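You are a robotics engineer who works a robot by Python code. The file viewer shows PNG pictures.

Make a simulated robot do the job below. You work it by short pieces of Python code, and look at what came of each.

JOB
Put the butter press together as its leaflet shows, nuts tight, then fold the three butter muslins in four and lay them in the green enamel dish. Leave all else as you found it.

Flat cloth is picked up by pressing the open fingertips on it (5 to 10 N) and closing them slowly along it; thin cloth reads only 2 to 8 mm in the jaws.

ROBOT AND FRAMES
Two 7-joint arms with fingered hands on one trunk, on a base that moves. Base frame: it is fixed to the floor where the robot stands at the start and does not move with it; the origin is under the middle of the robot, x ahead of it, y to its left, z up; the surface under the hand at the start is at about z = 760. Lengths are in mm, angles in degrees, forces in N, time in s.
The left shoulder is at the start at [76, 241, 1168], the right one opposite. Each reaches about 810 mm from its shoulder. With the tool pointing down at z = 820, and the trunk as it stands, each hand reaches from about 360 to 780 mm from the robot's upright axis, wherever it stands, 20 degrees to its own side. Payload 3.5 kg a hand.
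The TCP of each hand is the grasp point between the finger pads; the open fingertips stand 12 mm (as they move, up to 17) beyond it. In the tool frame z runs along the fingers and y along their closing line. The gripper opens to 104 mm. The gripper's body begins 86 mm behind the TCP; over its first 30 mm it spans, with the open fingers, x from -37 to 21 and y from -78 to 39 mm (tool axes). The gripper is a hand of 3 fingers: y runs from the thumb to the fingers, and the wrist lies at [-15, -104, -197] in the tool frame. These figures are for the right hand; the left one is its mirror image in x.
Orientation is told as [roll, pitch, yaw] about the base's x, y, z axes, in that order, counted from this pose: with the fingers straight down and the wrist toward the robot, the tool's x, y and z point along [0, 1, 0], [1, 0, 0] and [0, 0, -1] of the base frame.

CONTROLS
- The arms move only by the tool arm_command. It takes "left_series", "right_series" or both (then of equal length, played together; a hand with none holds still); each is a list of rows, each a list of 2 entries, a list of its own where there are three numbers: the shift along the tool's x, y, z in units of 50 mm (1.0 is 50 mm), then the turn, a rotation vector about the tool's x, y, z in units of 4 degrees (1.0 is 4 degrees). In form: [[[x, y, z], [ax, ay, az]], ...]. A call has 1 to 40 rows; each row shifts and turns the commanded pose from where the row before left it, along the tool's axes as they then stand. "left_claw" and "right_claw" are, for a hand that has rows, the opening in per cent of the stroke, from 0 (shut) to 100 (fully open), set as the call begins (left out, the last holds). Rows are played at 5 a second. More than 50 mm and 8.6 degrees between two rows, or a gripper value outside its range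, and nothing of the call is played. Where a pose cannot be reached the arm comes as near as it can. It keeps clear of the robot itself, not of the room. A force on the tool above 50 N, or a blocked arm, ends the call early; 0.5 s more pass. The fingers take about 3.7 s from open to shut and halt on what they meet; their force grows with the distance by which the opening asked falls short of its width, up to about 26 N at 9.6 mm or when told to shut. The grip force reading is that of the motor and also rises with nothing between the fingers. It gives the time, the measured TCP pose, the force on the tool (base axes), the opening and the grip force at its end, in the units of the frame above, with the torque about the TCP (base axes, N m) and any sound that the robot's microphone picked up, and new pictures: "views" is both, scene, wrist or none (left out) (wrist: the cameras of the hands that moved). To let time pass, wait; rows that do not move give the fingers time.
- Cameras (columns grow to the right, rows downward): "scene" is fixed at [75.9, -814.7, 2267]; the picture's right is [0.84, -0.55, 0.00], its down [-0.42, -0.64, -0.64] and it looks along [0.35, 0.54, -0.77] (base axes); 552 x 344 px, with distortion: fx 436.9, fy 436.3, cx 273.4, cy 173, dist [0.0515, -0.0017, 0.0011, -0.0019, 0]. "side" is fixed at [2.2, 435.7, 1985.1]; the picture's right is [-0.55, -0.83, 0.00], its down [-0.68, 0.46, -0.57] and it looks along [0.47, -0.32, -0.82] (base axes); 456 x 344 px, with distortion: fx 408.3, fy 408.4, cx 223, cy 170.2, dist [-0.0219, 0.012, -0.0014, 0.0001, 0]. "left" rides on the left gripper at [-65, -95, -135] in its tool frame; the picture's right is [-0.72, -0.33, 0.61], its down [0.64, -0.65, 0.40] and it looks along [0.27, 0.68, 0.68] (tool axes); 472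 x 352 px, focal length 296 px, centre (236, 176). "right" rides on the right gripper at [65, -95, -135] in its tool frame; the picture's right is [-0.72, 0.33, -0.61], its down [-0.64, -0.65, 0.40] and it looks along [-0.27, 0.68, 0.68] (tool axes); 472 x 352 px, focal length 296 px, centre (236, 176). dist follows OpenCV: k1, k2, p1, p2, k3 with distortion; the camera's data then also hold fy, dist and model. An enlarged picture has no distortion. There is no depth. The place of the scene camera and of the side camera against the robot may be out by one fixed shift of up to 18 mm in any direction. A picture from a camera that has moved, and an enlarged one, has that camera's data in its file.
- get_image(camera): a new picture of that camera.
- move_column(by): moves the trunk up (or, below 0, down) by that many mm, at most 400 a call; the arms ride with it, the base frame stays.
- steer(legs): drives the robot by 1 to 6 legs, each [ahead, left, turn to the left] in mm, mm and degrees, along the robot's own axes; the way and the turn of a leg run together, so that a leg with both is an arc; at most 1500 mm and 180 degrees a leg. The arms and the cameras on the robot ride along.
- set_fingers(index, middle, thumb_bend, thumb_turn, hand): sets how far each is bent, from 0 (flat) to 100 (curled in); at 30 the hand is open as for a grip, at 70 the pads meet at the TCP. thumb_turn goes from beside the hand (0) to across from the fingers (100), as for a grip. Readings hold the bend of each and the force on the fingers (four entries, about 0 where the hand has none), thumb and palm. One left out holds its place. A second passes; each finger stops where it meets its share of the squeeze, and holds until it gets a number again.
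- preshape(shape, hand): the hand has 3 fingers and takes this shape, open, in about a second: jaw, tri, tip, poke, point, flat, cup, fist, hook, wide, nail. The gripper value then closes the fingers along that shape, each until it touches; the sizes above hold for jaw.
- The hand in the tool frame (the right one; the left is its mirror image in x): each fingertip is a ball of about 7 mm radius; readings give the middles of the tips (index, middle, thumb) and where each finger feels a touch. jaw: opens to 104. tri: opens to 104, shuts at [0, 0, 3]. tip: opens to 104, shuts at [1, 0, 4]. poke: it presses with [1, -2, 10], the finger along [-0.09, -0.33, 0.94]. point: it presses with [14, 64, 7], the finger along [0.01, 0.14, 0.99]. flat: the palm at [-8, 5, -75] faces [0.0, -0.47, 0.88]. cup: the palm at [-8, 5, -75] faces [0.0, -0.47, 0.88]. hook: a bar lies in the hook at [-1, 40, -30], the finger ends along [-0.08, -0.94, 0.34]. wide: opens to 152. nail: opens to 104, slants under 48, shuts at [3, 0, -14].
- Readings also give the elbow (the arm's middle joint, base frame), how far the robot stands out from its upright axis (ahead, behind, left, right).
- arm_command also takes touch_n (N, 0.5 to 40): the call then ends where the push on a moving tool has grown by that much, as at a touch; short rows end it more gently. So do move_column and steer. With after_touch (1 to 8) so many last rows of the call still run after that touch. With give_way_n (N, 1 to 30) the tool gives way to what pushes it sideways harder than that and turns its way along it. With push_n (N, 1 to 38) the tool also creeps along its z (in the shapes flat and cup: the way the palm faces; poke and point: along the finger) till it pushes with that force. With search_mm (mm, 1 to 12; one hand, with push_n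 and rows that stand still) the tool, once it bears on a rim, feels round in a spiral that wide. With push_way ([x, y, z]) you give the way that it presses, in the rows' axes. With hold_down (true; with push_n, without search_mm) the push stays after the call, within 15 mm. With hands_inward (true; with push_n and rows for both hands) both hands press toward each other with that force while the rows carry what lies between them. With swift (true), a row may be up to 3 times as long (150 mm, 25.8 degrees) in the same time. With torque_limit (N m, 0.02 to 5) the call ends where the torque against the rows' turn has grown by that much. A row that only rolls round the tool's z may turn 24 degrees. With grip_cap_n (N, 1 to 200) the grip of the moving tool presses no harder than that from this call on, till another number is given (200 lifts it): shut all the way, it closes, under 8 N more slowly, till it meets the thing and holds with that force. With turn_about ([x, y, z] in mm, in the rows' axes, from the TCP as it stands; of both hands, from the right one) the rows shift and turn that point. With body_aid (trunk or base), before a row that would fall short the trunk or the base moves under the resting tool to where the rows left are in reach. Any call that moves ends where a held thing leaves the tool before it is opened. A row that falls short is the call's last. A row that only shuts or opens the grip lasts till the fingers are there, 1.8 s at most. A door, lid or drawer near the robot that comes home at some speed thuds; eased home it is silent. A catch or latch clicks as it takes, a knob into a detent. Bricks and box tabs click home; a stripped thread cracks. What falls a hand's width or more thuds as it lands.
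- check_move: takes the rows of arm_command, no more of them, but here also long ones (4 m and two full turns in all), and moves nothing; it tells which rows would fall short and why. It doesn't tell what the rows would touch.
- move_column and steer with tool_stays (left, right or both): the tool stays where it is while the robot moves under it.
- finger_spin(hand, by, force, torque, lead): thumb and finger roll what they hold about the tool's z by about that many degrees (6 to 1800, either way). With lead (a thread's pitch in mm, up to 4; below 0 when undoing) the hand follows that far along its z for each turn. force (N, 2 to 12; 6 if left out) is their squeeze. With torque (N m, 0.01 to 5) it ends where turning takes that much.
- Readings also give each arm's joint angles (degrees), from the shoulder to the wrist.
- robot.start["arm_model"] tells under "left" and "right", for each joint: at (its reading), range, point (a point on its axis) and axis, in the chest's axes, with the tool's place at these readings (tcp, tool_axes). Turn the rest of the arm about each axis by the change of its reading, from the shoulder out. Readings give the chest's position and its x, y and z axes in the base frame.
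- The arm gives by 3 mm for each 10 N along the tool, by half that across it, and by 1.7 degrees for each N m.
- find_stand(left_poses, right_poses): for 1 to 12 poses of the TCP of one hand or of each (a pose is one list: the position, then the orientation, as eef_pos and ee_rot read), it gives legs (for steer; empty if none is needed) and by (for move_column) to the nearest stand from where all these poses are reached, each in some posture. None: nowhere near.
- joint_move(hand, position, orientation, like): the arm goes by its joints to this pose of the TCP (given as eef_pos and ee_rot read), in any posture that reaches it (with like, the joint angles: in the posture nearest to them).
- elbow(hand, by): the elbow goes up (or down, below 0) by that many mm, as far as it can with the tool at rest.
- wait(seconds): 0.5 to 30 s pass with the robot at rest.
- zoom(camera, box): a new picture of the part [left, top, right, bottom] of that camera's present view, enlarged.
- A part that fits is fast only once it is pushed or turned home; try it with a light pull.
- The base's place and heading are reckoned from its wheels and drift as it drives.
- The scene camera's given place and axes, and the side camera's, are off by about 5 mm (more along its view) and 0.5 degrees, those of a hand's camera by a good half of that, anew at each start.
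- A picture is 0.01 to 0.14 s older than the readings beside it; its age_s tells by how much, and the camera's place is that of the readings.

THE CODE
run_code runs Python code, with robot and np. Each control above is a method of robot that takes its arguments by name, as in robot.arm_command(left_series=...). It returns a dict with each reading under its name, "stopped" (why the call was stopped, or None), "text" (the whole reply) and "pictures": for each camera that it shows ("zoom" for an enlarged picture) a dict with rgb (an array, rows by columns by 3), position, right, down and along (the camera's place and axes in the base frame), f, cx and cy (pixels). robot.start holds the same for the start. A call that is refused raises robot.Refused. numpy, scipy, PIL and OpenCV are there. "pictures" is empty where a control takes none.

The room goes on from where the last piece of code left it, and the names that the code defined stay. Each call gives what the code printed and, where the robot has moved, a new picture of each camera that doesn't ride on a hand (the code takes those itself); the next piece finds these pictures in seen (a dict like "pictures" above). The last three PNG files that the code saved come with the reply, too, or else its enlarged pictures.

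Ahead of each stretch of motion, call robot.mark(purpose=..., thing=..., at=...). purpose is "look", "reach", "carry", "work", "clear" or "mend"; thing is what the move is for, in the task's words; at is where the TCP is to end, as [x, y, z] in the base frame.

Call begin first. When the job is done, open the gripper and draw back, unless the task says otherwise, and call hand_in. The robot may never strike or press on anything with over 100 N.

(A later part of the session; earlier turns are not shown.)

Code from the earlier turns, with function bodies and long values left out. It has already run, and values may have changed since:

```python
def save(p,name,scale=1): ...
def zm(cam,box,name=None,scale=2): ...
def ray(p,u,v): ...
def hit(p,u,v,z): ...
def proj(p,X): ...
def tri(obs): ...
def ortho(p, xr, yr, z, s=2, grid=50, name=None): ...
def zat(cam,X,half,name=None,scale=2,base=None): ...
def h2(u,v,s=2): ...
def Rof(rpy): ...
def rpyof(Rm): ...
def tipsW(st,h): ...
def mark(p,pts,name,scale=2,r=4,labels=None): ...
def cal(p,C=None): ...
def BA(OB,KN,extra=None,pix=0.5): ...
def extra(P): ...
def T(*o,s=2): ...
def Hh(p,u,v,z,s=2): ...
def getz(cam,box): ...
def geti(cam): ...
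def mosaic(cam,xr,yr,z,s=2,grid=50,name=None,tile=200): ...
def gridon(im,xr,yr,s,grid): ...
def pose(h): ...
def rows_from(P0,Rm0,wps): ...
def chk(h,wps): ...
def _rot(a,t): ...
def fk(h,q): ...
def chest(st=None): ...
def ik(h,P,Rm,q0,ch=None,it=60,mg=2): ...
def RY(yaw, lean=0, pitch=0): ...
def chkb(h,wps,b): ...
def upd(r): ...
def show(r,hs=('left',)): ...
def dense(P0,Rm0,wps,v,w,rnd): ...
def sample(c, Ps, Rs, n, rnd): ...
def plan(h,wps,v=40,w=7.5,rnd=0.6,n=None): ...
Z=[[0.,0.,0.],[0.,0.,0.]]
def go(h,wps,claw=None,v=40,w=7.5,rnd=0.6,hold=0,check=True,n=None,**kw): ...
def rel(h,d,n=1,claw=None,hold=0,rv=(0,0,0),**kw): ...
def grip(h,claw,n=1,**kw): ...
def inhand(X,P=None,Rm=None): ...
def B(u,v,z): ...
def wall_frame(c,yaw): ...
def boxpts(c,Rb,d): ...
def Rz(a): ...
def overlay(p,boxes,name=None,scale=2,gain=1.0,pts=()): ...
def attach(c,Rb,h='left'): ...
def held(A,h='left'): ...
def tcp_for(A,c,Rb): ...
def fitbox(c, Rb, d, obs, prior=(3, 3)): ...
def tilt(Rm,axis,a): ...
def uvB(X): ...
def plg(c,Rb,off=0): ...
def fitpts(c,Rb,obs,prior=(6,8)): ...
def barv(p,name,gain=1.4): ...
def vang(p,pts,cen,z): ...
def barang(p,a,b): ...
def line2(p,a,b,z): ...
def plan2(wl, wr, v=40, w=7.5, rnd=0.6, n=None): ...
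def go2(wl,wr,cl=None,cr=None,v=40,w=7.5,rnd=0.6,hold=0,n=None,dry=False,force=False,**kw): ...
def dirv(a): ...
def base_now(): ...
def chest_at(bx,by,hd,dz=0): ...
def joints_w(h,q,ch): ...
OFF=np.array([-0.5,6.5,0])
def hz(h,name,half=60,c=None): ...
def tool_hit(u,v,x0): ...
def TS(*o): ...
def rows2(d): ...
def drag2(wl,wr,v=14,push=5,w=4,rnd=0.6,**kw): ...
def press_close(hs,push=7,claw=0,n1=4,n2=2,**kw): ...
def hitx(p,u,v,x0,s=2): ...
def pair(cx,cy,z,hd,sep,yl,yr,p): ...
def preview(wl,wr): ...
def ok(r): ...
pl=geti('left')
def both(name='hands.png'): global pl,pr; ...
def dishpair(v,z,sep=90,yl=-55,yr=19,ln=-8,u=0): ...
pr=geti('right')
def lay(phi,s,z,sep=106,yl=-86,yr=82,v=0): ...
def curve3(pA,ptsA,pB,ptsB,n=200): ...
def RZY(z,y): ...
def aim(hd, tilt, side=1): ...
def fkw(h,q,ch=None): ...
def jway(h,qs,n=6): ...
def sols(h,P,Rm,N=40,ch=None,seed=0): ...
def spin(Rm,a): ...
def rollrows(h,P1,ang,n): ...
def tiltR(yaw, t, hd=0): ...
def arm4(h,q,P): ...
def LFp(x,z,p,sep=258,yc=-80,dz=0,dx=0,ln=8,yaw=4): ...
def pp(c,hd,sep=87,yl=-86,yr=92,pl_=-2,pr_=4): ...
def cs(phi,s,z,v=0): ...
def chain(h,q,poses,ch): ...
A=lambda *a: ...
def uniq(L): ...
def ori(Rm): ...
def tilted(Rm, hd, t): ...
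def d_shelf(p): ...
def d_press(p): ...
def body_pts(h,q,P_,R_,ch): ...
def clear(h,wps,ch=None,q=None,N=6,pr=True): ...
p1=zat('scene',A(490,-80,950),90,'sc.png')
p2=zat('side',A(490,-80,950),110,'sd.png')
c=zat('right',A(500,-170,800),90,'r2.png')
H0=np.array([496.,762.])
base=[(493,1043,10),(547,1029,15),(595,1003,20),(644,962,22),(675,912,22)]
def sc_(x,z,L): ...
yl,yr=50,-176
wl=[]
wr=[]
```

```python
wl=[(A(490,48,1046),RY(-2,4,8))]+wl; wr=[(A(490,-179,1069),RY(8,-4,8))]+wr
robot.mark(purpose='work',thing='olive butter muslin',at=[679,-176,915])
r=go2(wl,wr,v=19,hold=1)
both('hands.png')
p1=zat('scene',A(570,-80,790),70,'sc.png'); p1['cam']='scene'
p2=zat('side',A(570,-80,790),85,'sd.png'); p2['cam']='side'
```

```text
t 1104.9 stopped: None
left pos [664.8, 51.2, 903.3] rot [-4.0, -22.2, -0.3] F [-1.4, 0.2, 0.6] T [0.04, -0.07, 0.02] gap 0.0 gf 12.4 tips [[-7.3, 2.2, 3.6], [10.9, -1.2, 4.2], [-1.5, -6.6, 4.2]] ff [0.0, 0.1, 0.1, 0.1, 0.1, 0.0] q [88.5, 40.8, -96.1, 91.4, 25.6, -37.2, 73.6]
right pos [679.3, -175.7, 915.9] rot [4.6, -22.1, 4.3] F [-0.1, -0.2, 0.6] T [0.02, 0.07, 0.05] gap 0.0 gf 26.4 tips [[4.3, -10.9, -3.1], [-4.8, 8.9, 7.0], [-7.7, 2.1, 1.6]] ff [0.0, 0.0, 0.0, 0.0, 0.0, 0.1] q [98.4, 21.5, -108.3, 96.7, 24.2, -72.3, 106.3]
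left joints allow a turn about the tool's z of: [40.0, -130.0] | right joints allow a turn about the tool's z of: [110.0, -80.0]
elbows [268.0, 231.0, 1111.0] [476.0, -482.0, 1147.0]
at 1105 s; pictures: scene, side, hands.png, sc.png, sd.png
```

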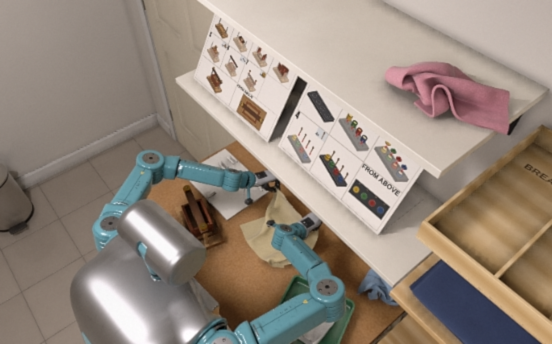

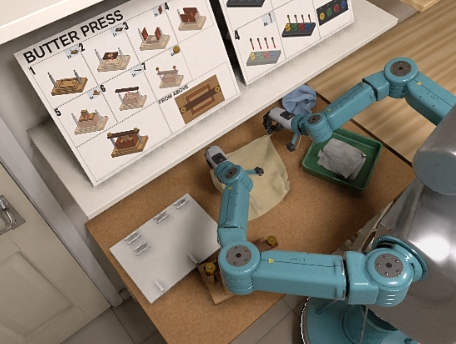

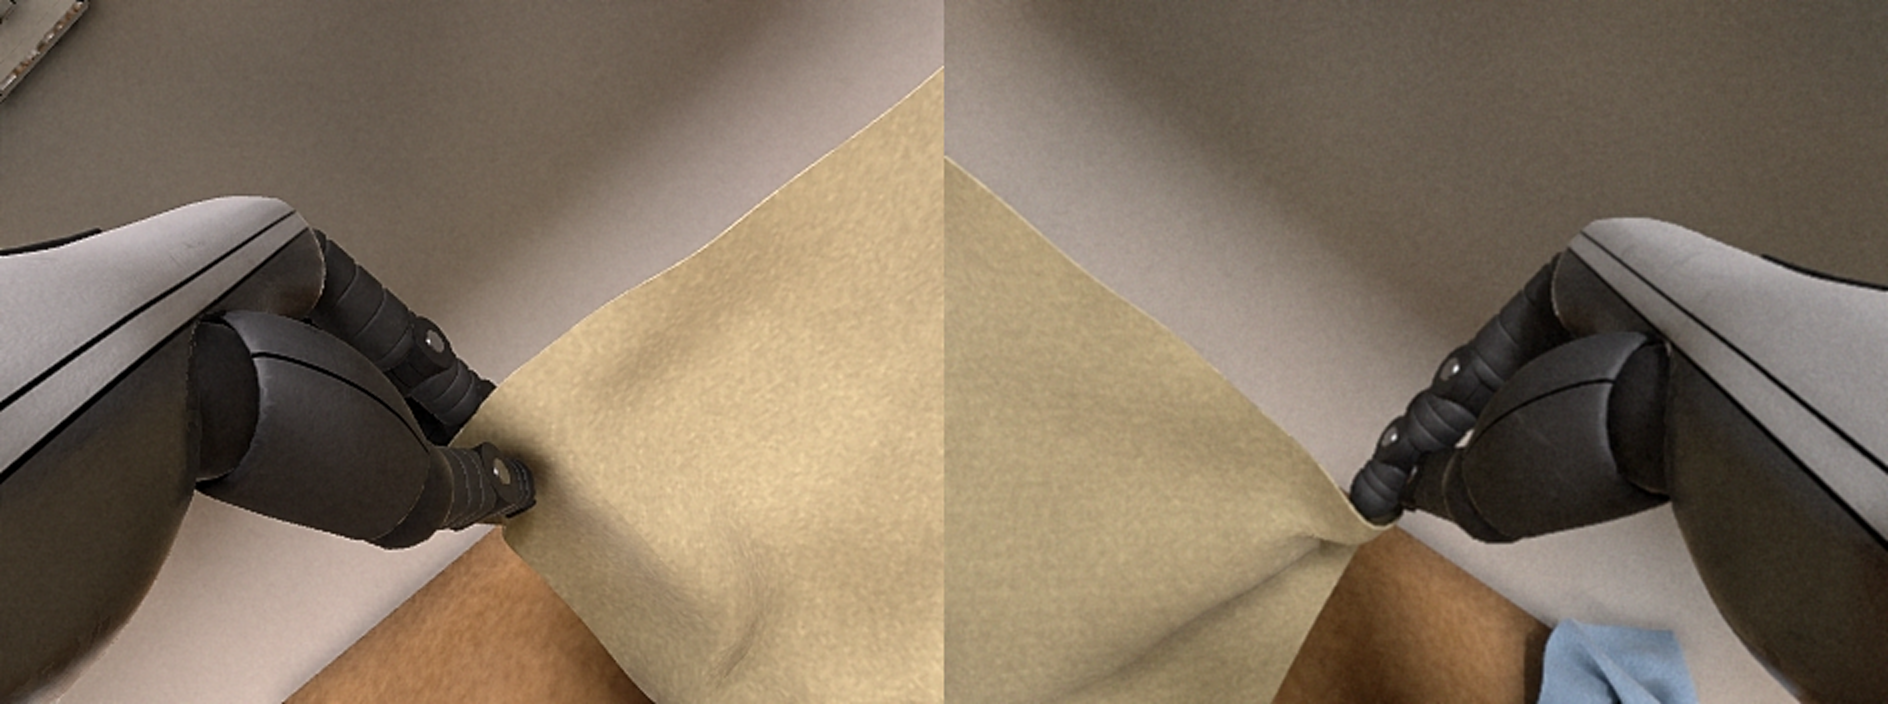

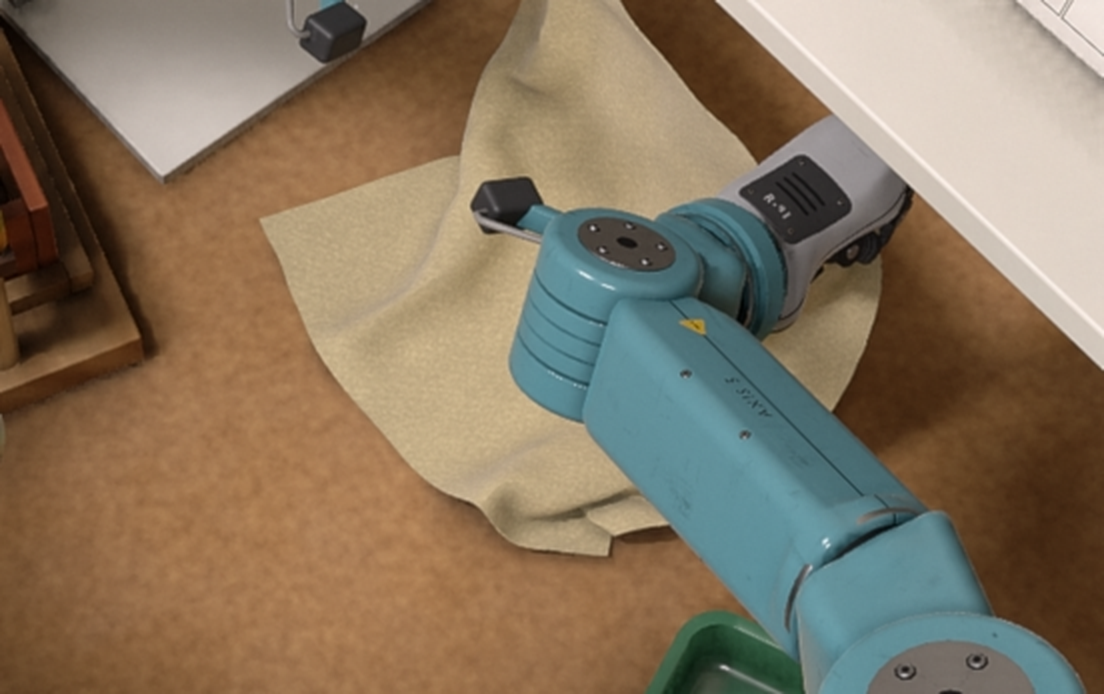

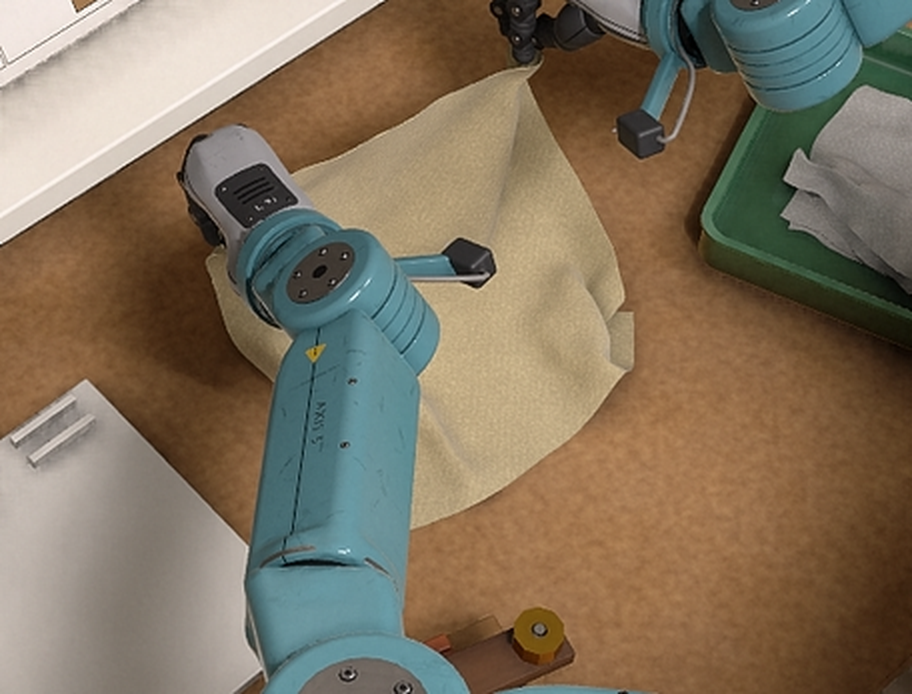

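```python
for uv in [(260,220),(285,285),(315,347),(365,413),(415,470),(478,510),(505,541),(610,556),(612,537),(670,525),(355,182),(455,157)]:
    print('sc',uv,(Hh(p1,*uv,762)+OFF).round())
for uv in [(412,528),(470,510),(530,473),(590,420),(620,378),(633,368),(634,312),(624,300),(620,260)]:
    print('sd',uv,(Hh(p2,*uv,762)+OFF).round())
q1=zat('scene',A(520,-185,765),22,'sc.png'); q1['cam']='scene'
q2=zat('side',A(520,-185,765),26,'sd.png'); q2['cam']='side'
```

```text
sc (260, 220) [502.  67. 762.]
sc (285, 285) [493.  27. 762.]
sc (315, 347) [487. -12. 762.]
sc (365, 413) [488. -57. 762.]
sc (415, 470) [492. -97. 762.]
sc (478, 510) [ 505. -131.  762.]
sc (505, 541) [ 507. -152.  762.]
sc (610, 556) [ 545. -186.  762.]
sc (612, 537) [ 551. -179.  762.]
sc (670, 525) [ 578. -189.  762.]
sc (355, 182) [554.  60. 762.]
sc (455, 157) [605.  45. 762.]
sd (412, 528) [495.  27. 762.]
sd (470, 510) [485. -10. 762.]
sd (530, 473) [485. -58. 762.]
sd (590, 420) [ 495. -113.  762.]
sd (620, 378) [ 509. -149.  762.]
sd (633, 368) [ 510. -161.  762.]
sd (634, 312) [ 544. -189.  762.]
sd (624, 300) [ 555. -190.  762.]
sd (620, 260) [ 582. -208.  762.]
at 1105 s; pictures: sc.png, sd.png
```

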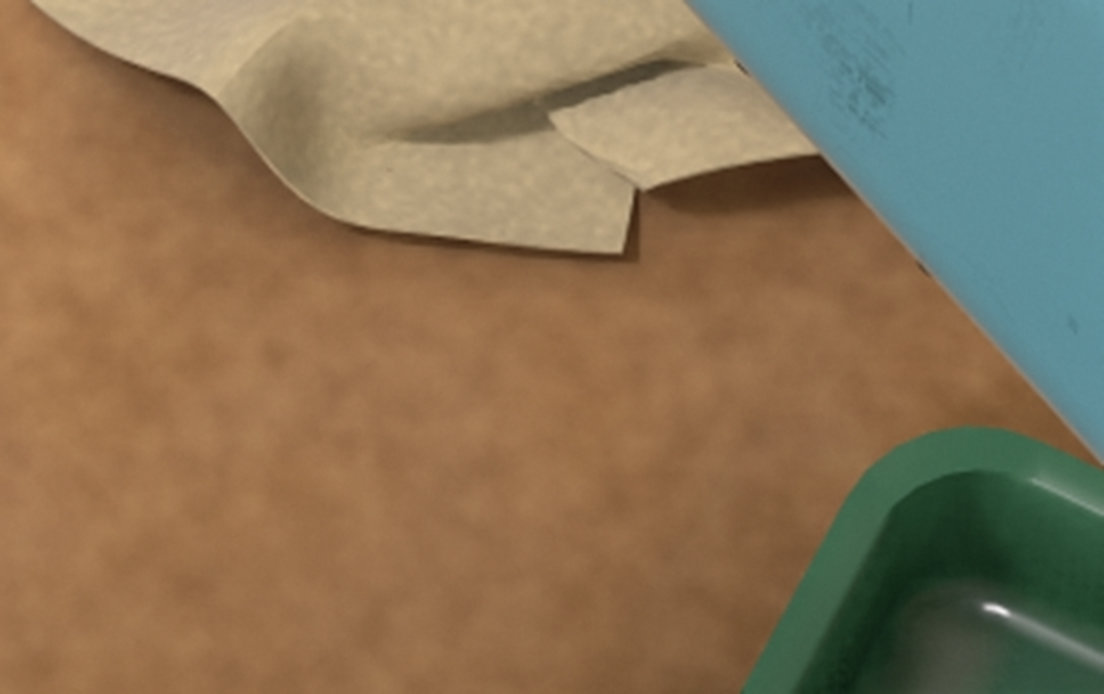

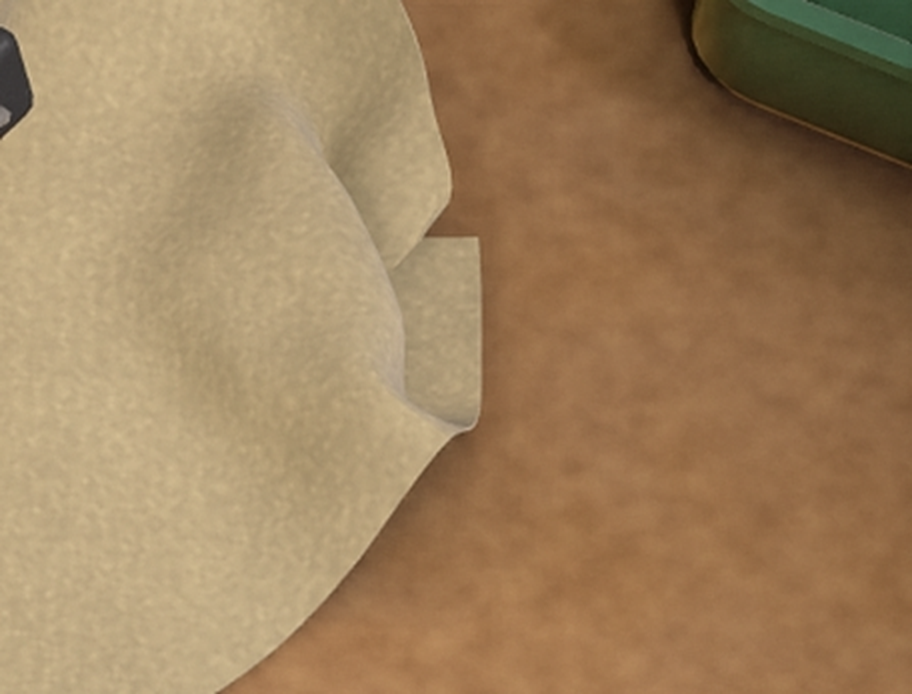

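```python
print('tip',TS((q1,622,252),(q2,479,238)))
print('edge pt',TS((q1,645,190),(q2,450,198)))
print('inner',TS((q1,550,113),(q2,393,267)))
print('bend',TS((q1,335,218),(q2,478,424)))
print('ridge',TS((q1,220,100),(q2,425,450)))
print('LL',(Hh(p1,260,220,762)+OFF).round())
m=mosaic('side',(440,720),(-260,110),764,s=2.6,name='m1.png')
m=mosaic('scene',(440,720),(-260,110),764,s=2.6,name='m2.png')
```

```text
tip (array([ 542.4, -186.8,  766. ]), array([0., 0.]))
edge pt (array([ 549. , -183.6,  774.4]), array([0.5, 0.5]))
inner (array([ 544.1, -164.7,  772.3]), array([0.3, 0.3]))
bend (array([ 509. , -158.8,  765.8]), array([0.9, 0.9]))
ridge (array([ 502.6, -139.1,  780.2]), array([0.5, 0.5]))
LL [502.  67. 762.]
at 1105 s; pictures: m1.png, m2.png
```

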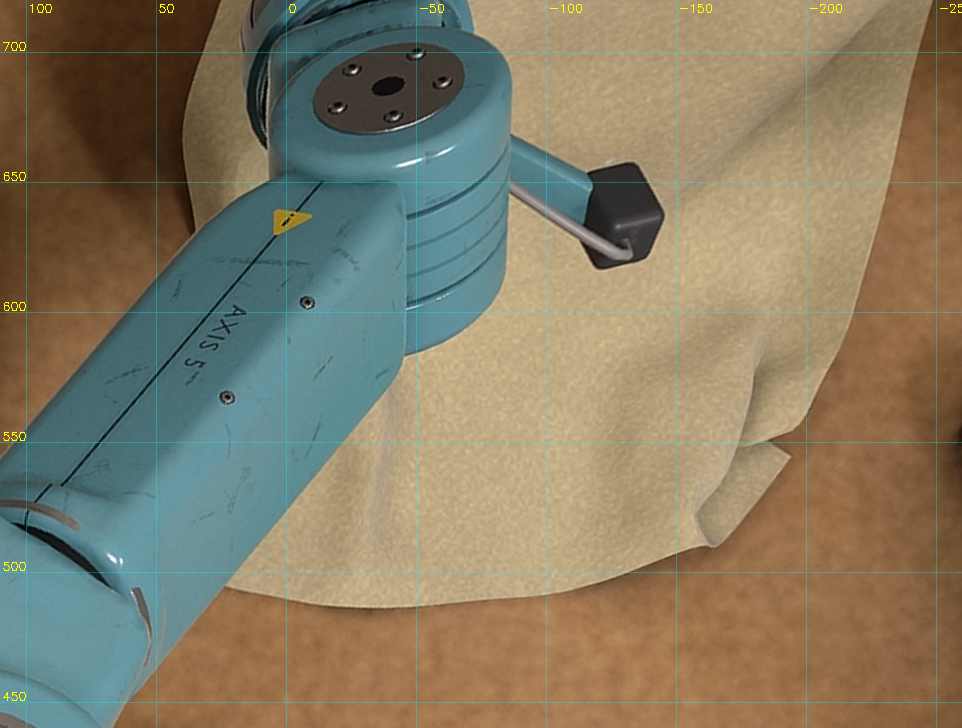

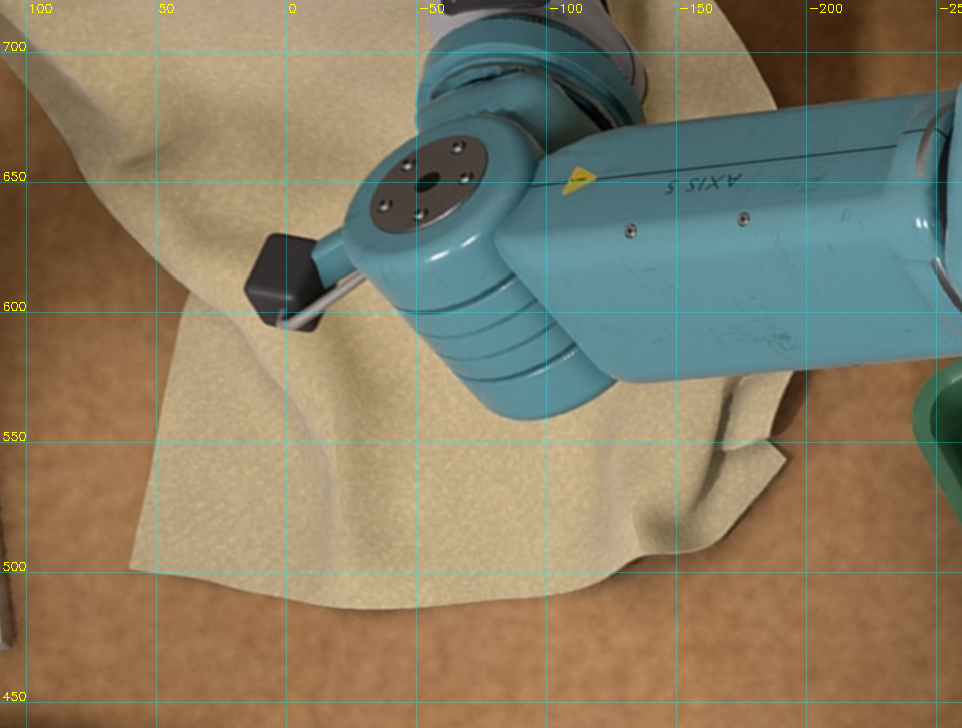

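```python
wl=[(A(602,50,882),RY(-2,4,10)),(A(557,50,832),RY(-2,4,-1)),(A(541,49,795),RY(-2,4,-5)),(A(538,49,780),RY(-2,4,-5))]
wr=[(A(604,-176,892),RY(6,-4,16)),(A(545,-176,838),RY(6,-4,12)),(A(521,-177,798),RY(6,-4,12)),(A(515,-177,783),RY(6,-4,12))]
for a,b in zip(wl,wr): print(np.linalg.norm(a[0]-b[0]).round(1))
clear('left',wl); clear('right',wr)
go2(wl,wr,v=20,dry=True);
```

```text
226.2
226.4
226.9
227.2
left {'err': (0.1, [557.0, 50.0, 832.0]), 'shelf': (103, 'wrist', [612.0, 50.0, 886.0]), 'press': (36, 'wrist', [538.0, 49.0, 780.0]), 'low': (61, 'knuckle', [538.0, 49.0, 780.0])} [  88.   43. -108.   97.   49.  -42.   61.]
right {'err': (0.2, [594.0, -176.0, 883.0]), 'shelf': (64, 'elbow', [667.0, -176.0, 912.0]), 'press': (138, 'cam', [515.0, -177.0, 783.0]), 'low': (71, 'knuckle', [515.0, -177.0, 783.0])} [  83.   16. -116.  111.   17.  -87.  122.]
ok 14 rows
at 1105 s; pictures: scene, side
```

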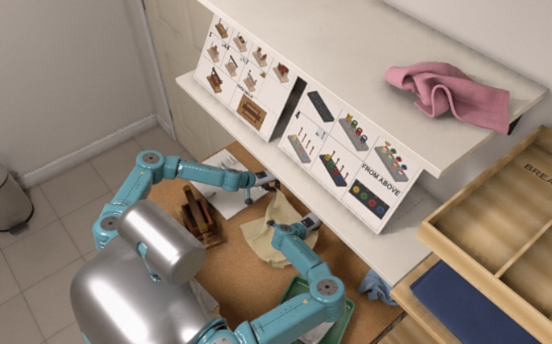

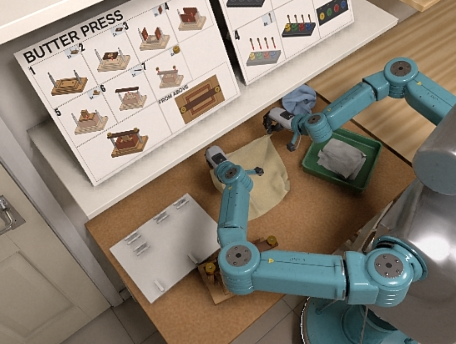

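```python
robot.mark(purpose='work',thing='olive butter muslin',at=[515,-177,783])
r=go2(wl,wr,v=20,hold=1)
both('hands.png')
p1=zat('scene',A(570,-80,790),70,'sc.png'); p1['cam']='scene'
p2=zat('side',A(570,-80,790),85,'sd.png'); p2['cam']='side'
```

```text
t 1108.6 stopped: None
left pos [537.9, 48.5, 780.6] rot [-4.4, 4.8, -2.3] F [-0.8, -0.4, 0.1] T [0.07, -0.12, 0.04] gap 0.0 gf 11.8 tips [[-6.9, 3.8, 4.9], [10.9, -1.2, 4.2], [-0.4, -6.7, 3.1]] ff [0.0, 0.1, 0.1, 0.0, 0.0, 0.1] q [87.8, 43.3, -108.2, 97.0, 49.1, -41.9, 61.9]
right pos [515.0, -176.7, 783.0] rot [4.0, -12.0, 5.1] F [-0.5, 1.0, 0.5] T [-0.08, -0.05, -0.07] gap 0.0 gf 26.2 tips [[4.3, -10.9, -3.1], [-4.8, 8.9, 7.0], [-6.2, 1.2, 0.4]] ff [0.1, 0.1, 0.1, 0.0, 0.0, 0.0] q [83.6, 15.9, -116.5, 110.3, 16.8, -87.4, 122.3]
left joints allow a turn about the tool's z of: [20.0, -140.0] | right joints allow a turn about the tool's z of: [80.0, -360.0]
elbows [255.0, 240.0, 1105.0] [463.0, -457.0, 1069.0]
at 1109 s; pictures: scene, side, hands.png, sc.png, sd.png
```

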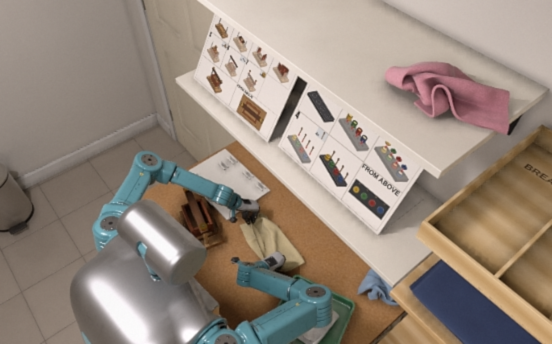

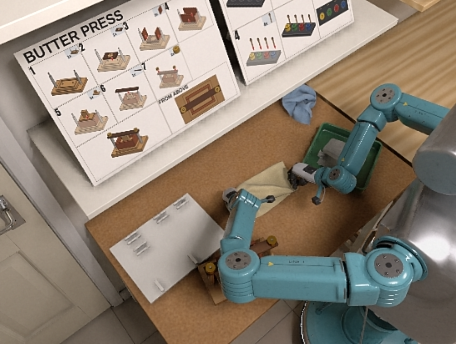

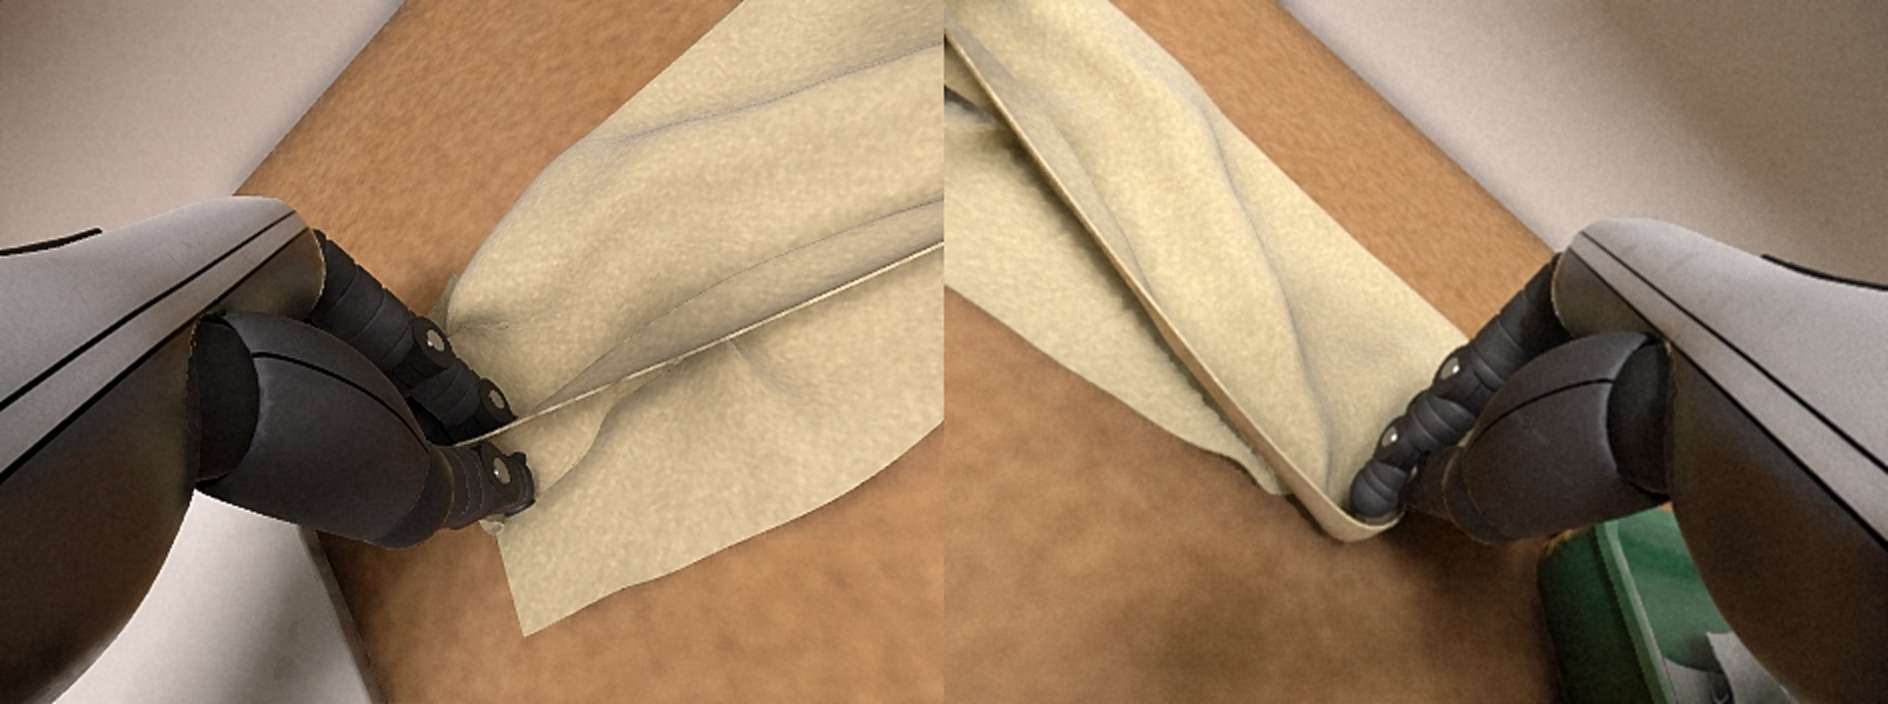

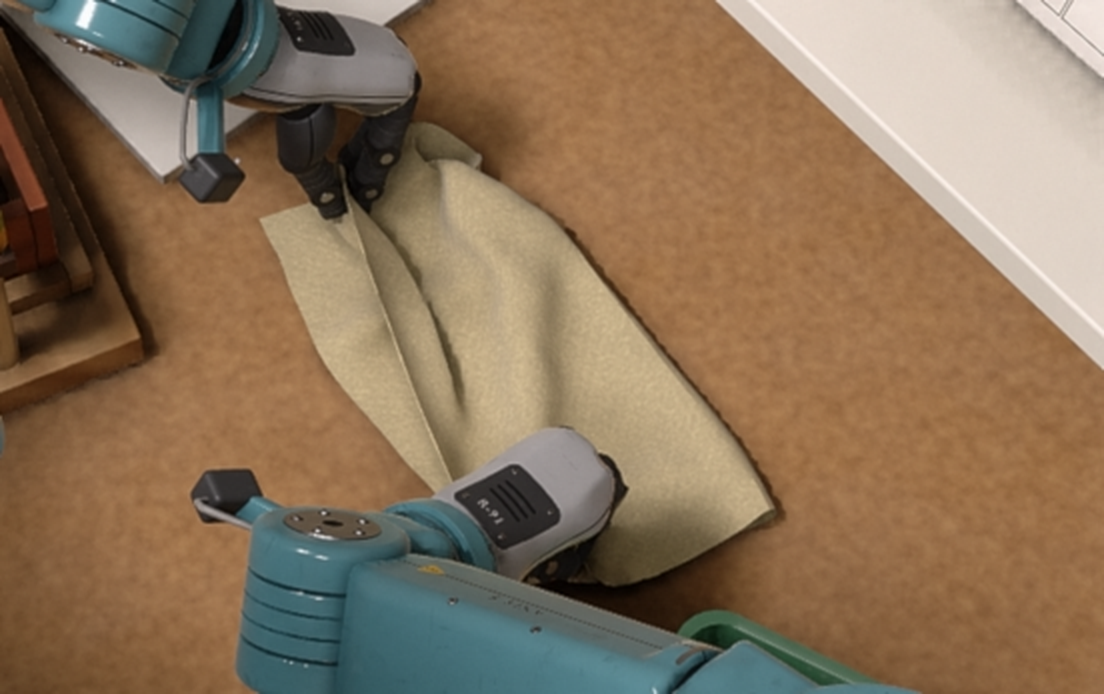

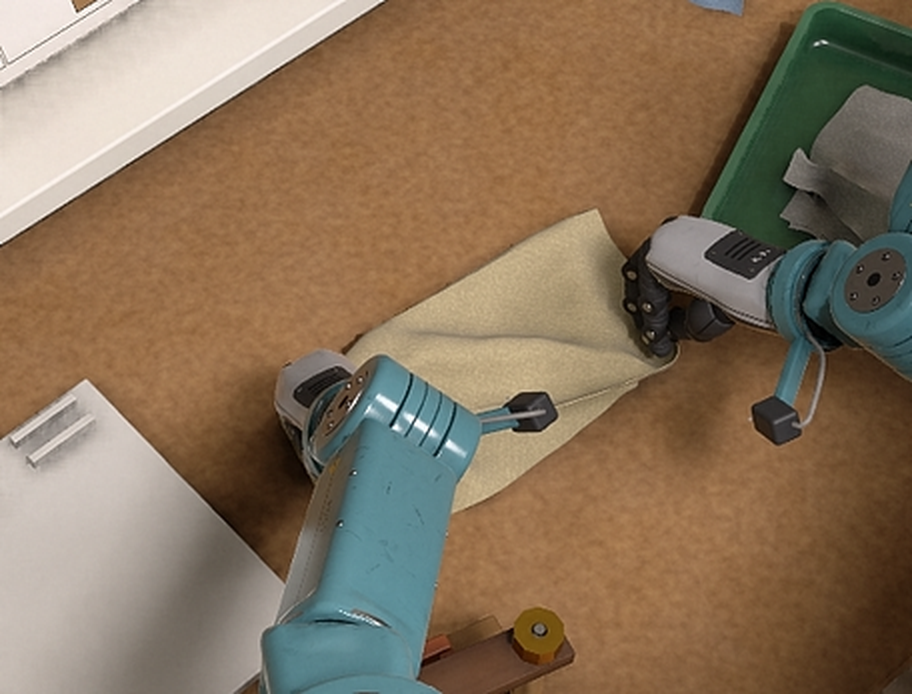

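```python
m=mosaic('scene',(440,700),(-260,110),766,s=2.6,name='m2.png')
m=mosaic('side',(440,700),(-260,110),766,s=2.6,name='m1.png')
print('fold right',TS((p1,772,513),(p2,597,210)))
a=hz('left','l1.png',80)
```

```text
fold right (array([ 618.1, -214.8,  773.4]), array([0., 0.]))
None (pA, ptsA, pB, ptsB, n=200)
at 1109 s; pictures: m2.png, m1.png, l1.png
```

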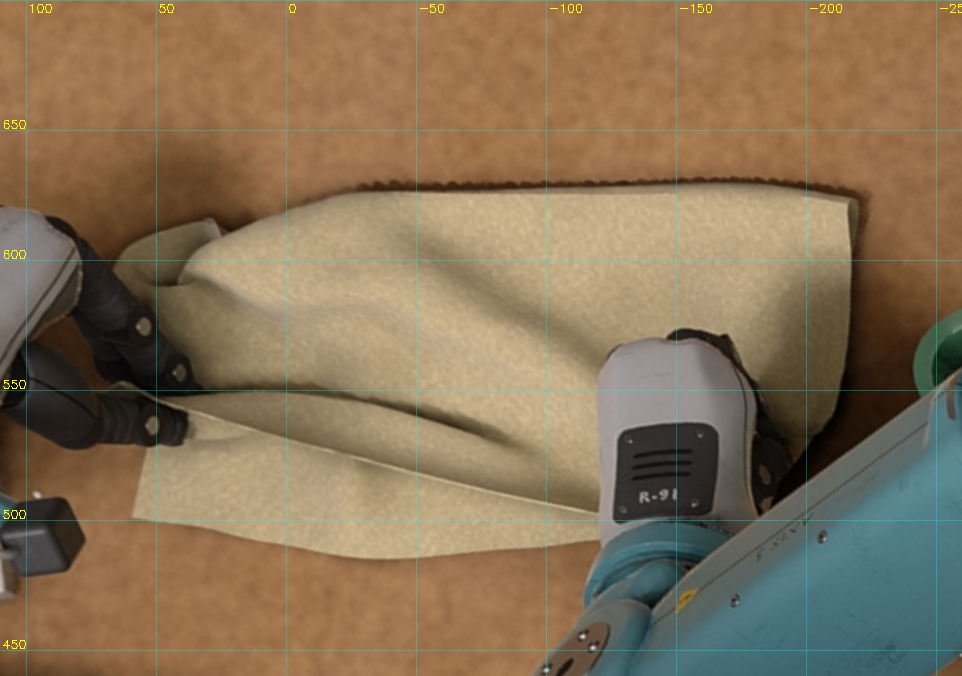

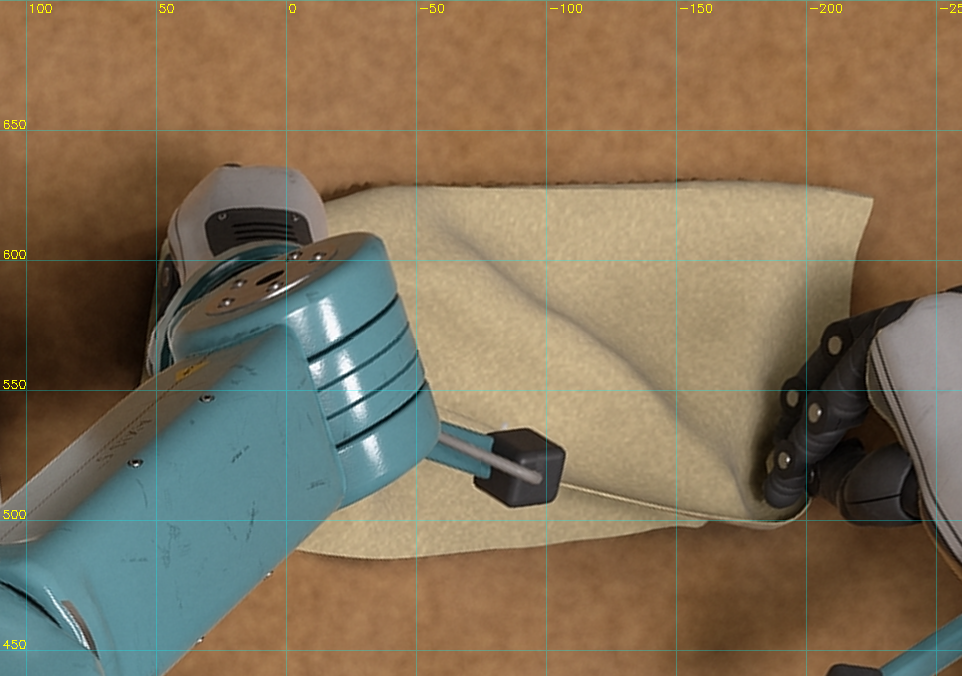

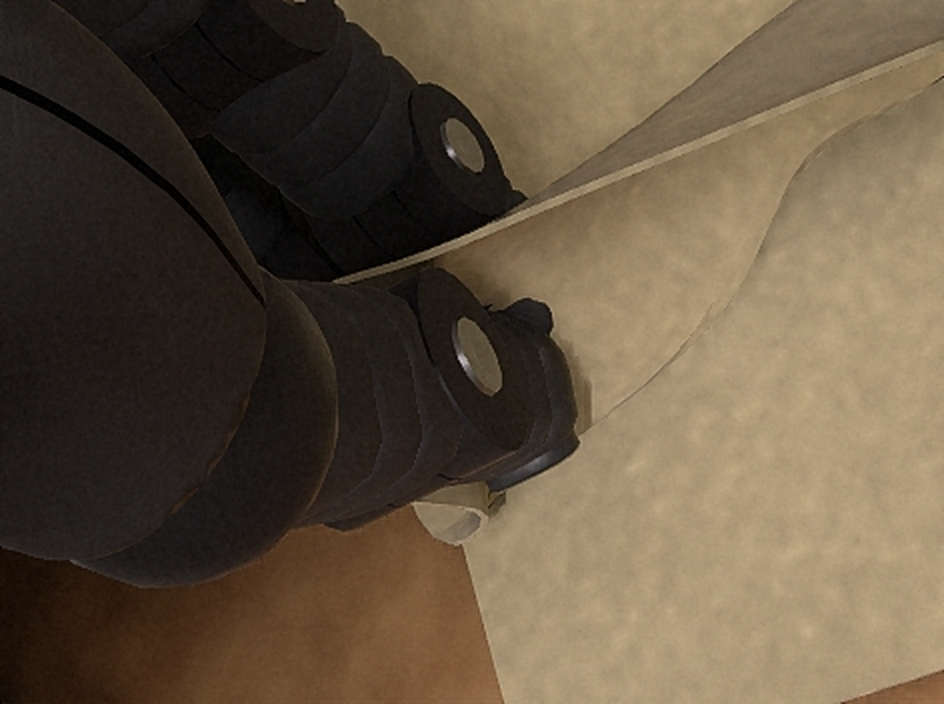

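```python
wl=[(A(532,51,790),RY(-2,4,-5)),(A(528,50,830),RY(-8,2,-5)),(A(555,10,875),RY(-35,0,-5))]
clear('left',wl)
robot.mark(purpose='clear',thing='olive butter muslin',at=[555,10,875])
rows=[Z]*5+plan('left',wl,v=18)
print(robot.check_move(left_series=rows)['text'].split('\n')[0])
r=upd(robot.arm_command(left_series=rows,left_claw=36)); show(r)
both('hands.png')
m=mosaic('scene',(440,700),(-260,110),766,s=2.6,name='m2.png')
m=mosaic('side',(440,700),(-260,110),766,s=2.6,name='m1.png')
```

```text
left {'err': (0.1, [531.0, 51.0, 797.0]), 'shelf': (72, 'wrist', [555.0, 10.0, 875.0]), 'press': (36, 'wrist', [537.0, 49.0, 782.0]), 'low': (63, 'knuckle', [537.0, 49.0, 782.0])} [ 102.   40. -108.   95.   85.  -41.   10.]
every row is in reach
t 1112.7 stopped: None
left pos [555.4, 9.8, 874.9] rot [0.1, 5.4, -35.1] F [-0.4, 0.6, -0.6] T [-0.07, -0.09, -0.01] gap 36.5 gf 0.0 tips [[-6.3, 25.9, 4.0], [11.2, 26.3, 3.9], [0.5, -26.8, 2.8]] ff [0.0, 0.0, 0.0, 0.1, 0.1, 0.0] q [101.4, 39.7, -107.6, 94.6, 84.6, -42.2, 10.1]
left joints allow a turn about the tool's z of: [90.0, -170.0]
at 1113 s; pictures: scene, side, hands.png, m2.png, m1.png
```

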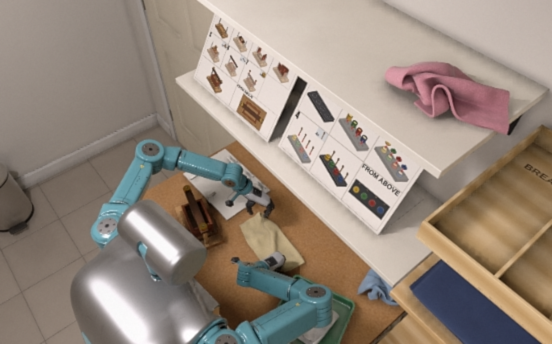

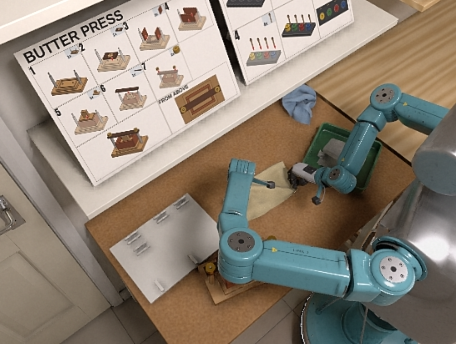

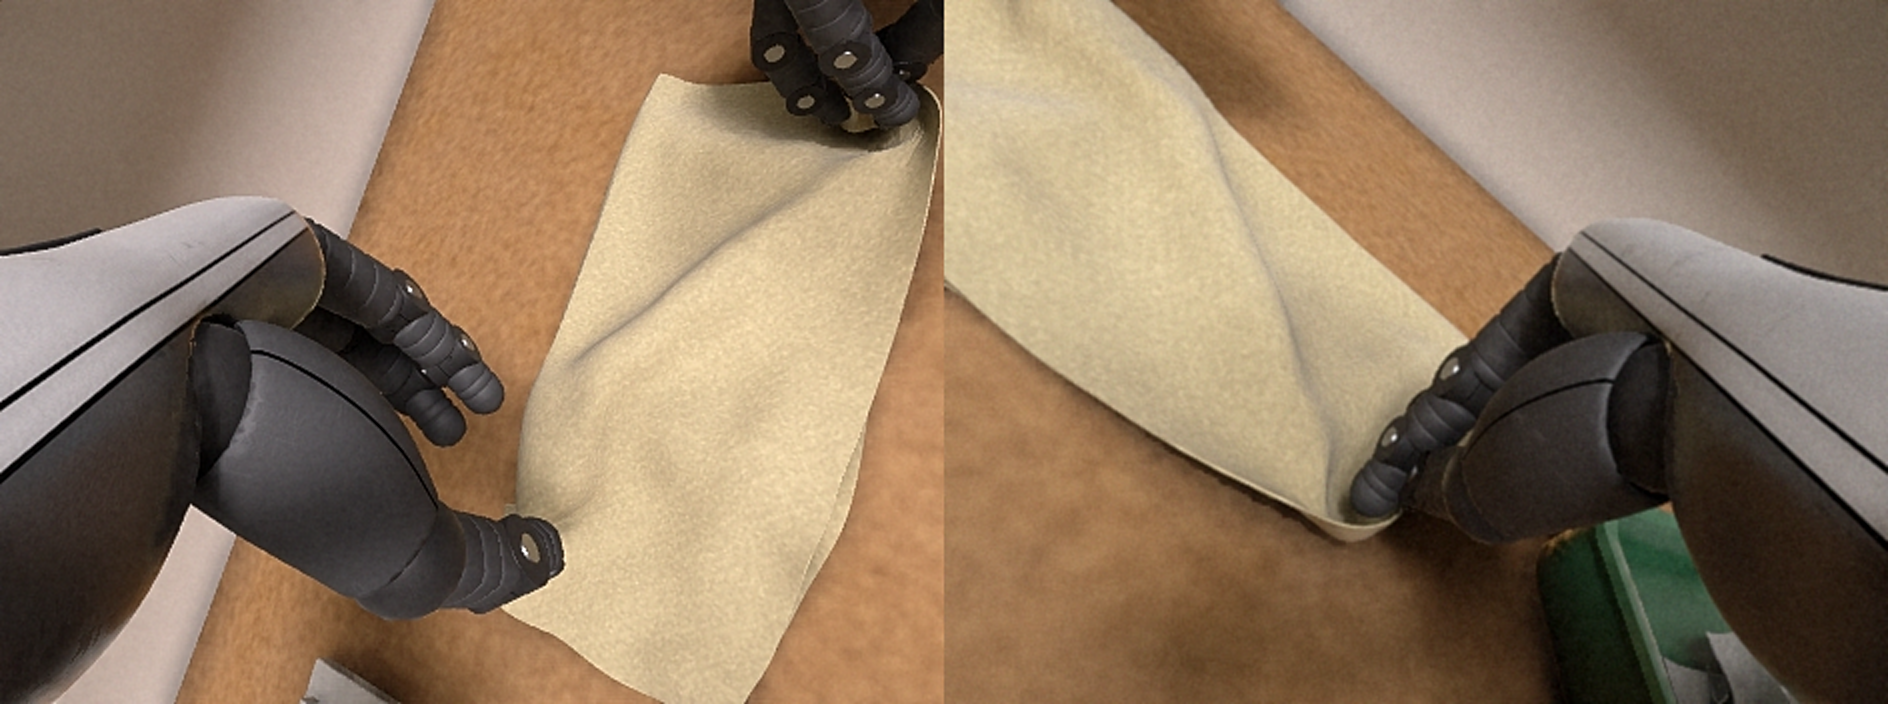

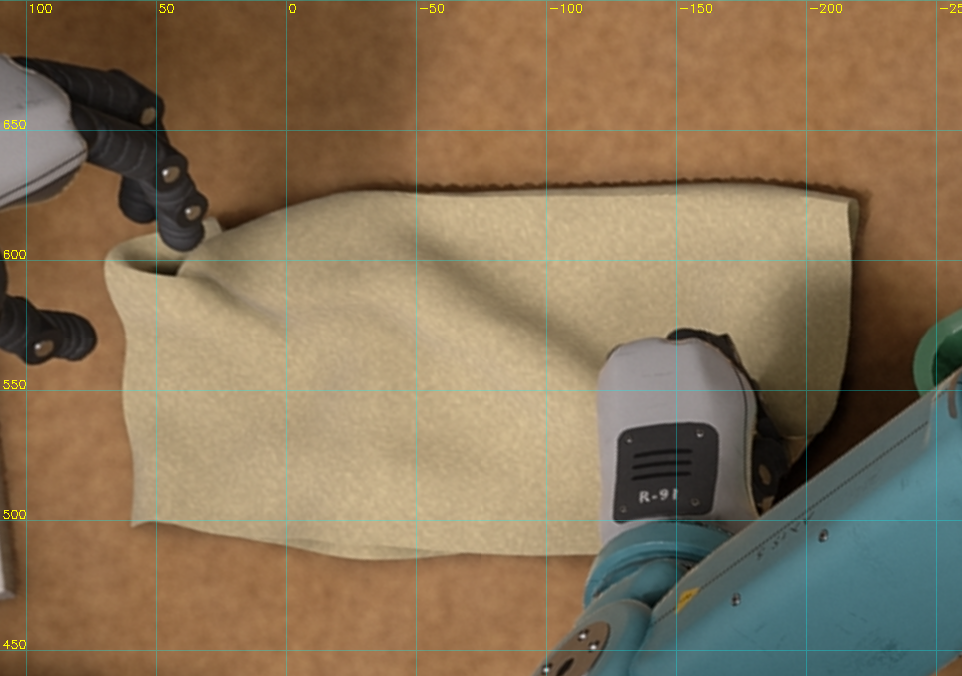

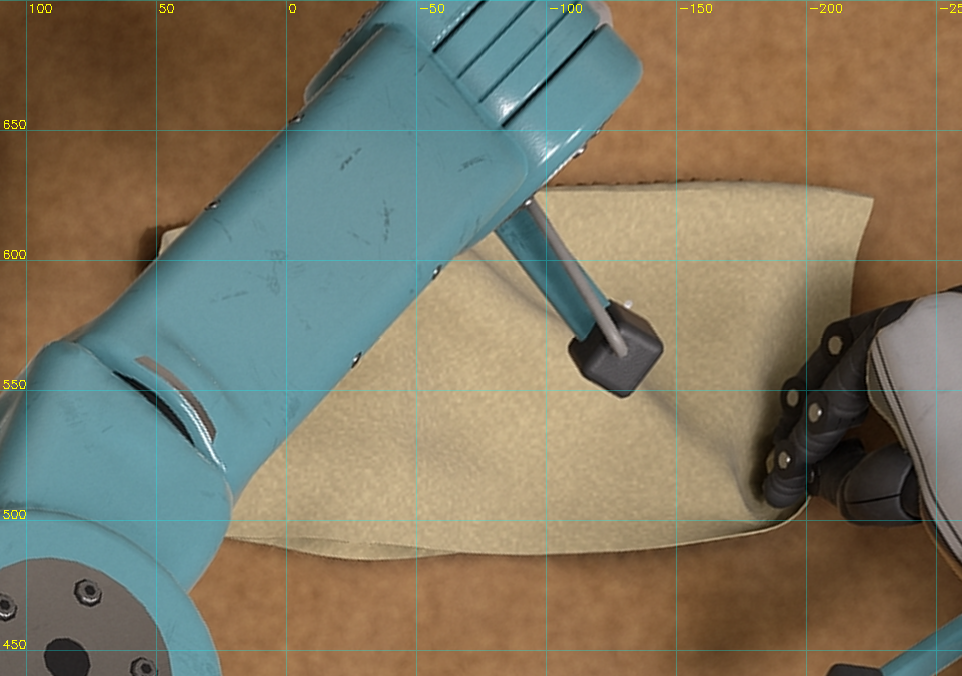

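```python
a=zat('scene',A(595,35,770),20,'a.png'); a['cam']='scene'
b=zat('scene',A(595,-210,770),22,'b.png'); b['cam']='scene'
c=zat('left',A(600,-205,770),45,'c.png'); c['cam']='left'
```

```text
at 1113 s; pictures: a.png, b.png, c.png
```

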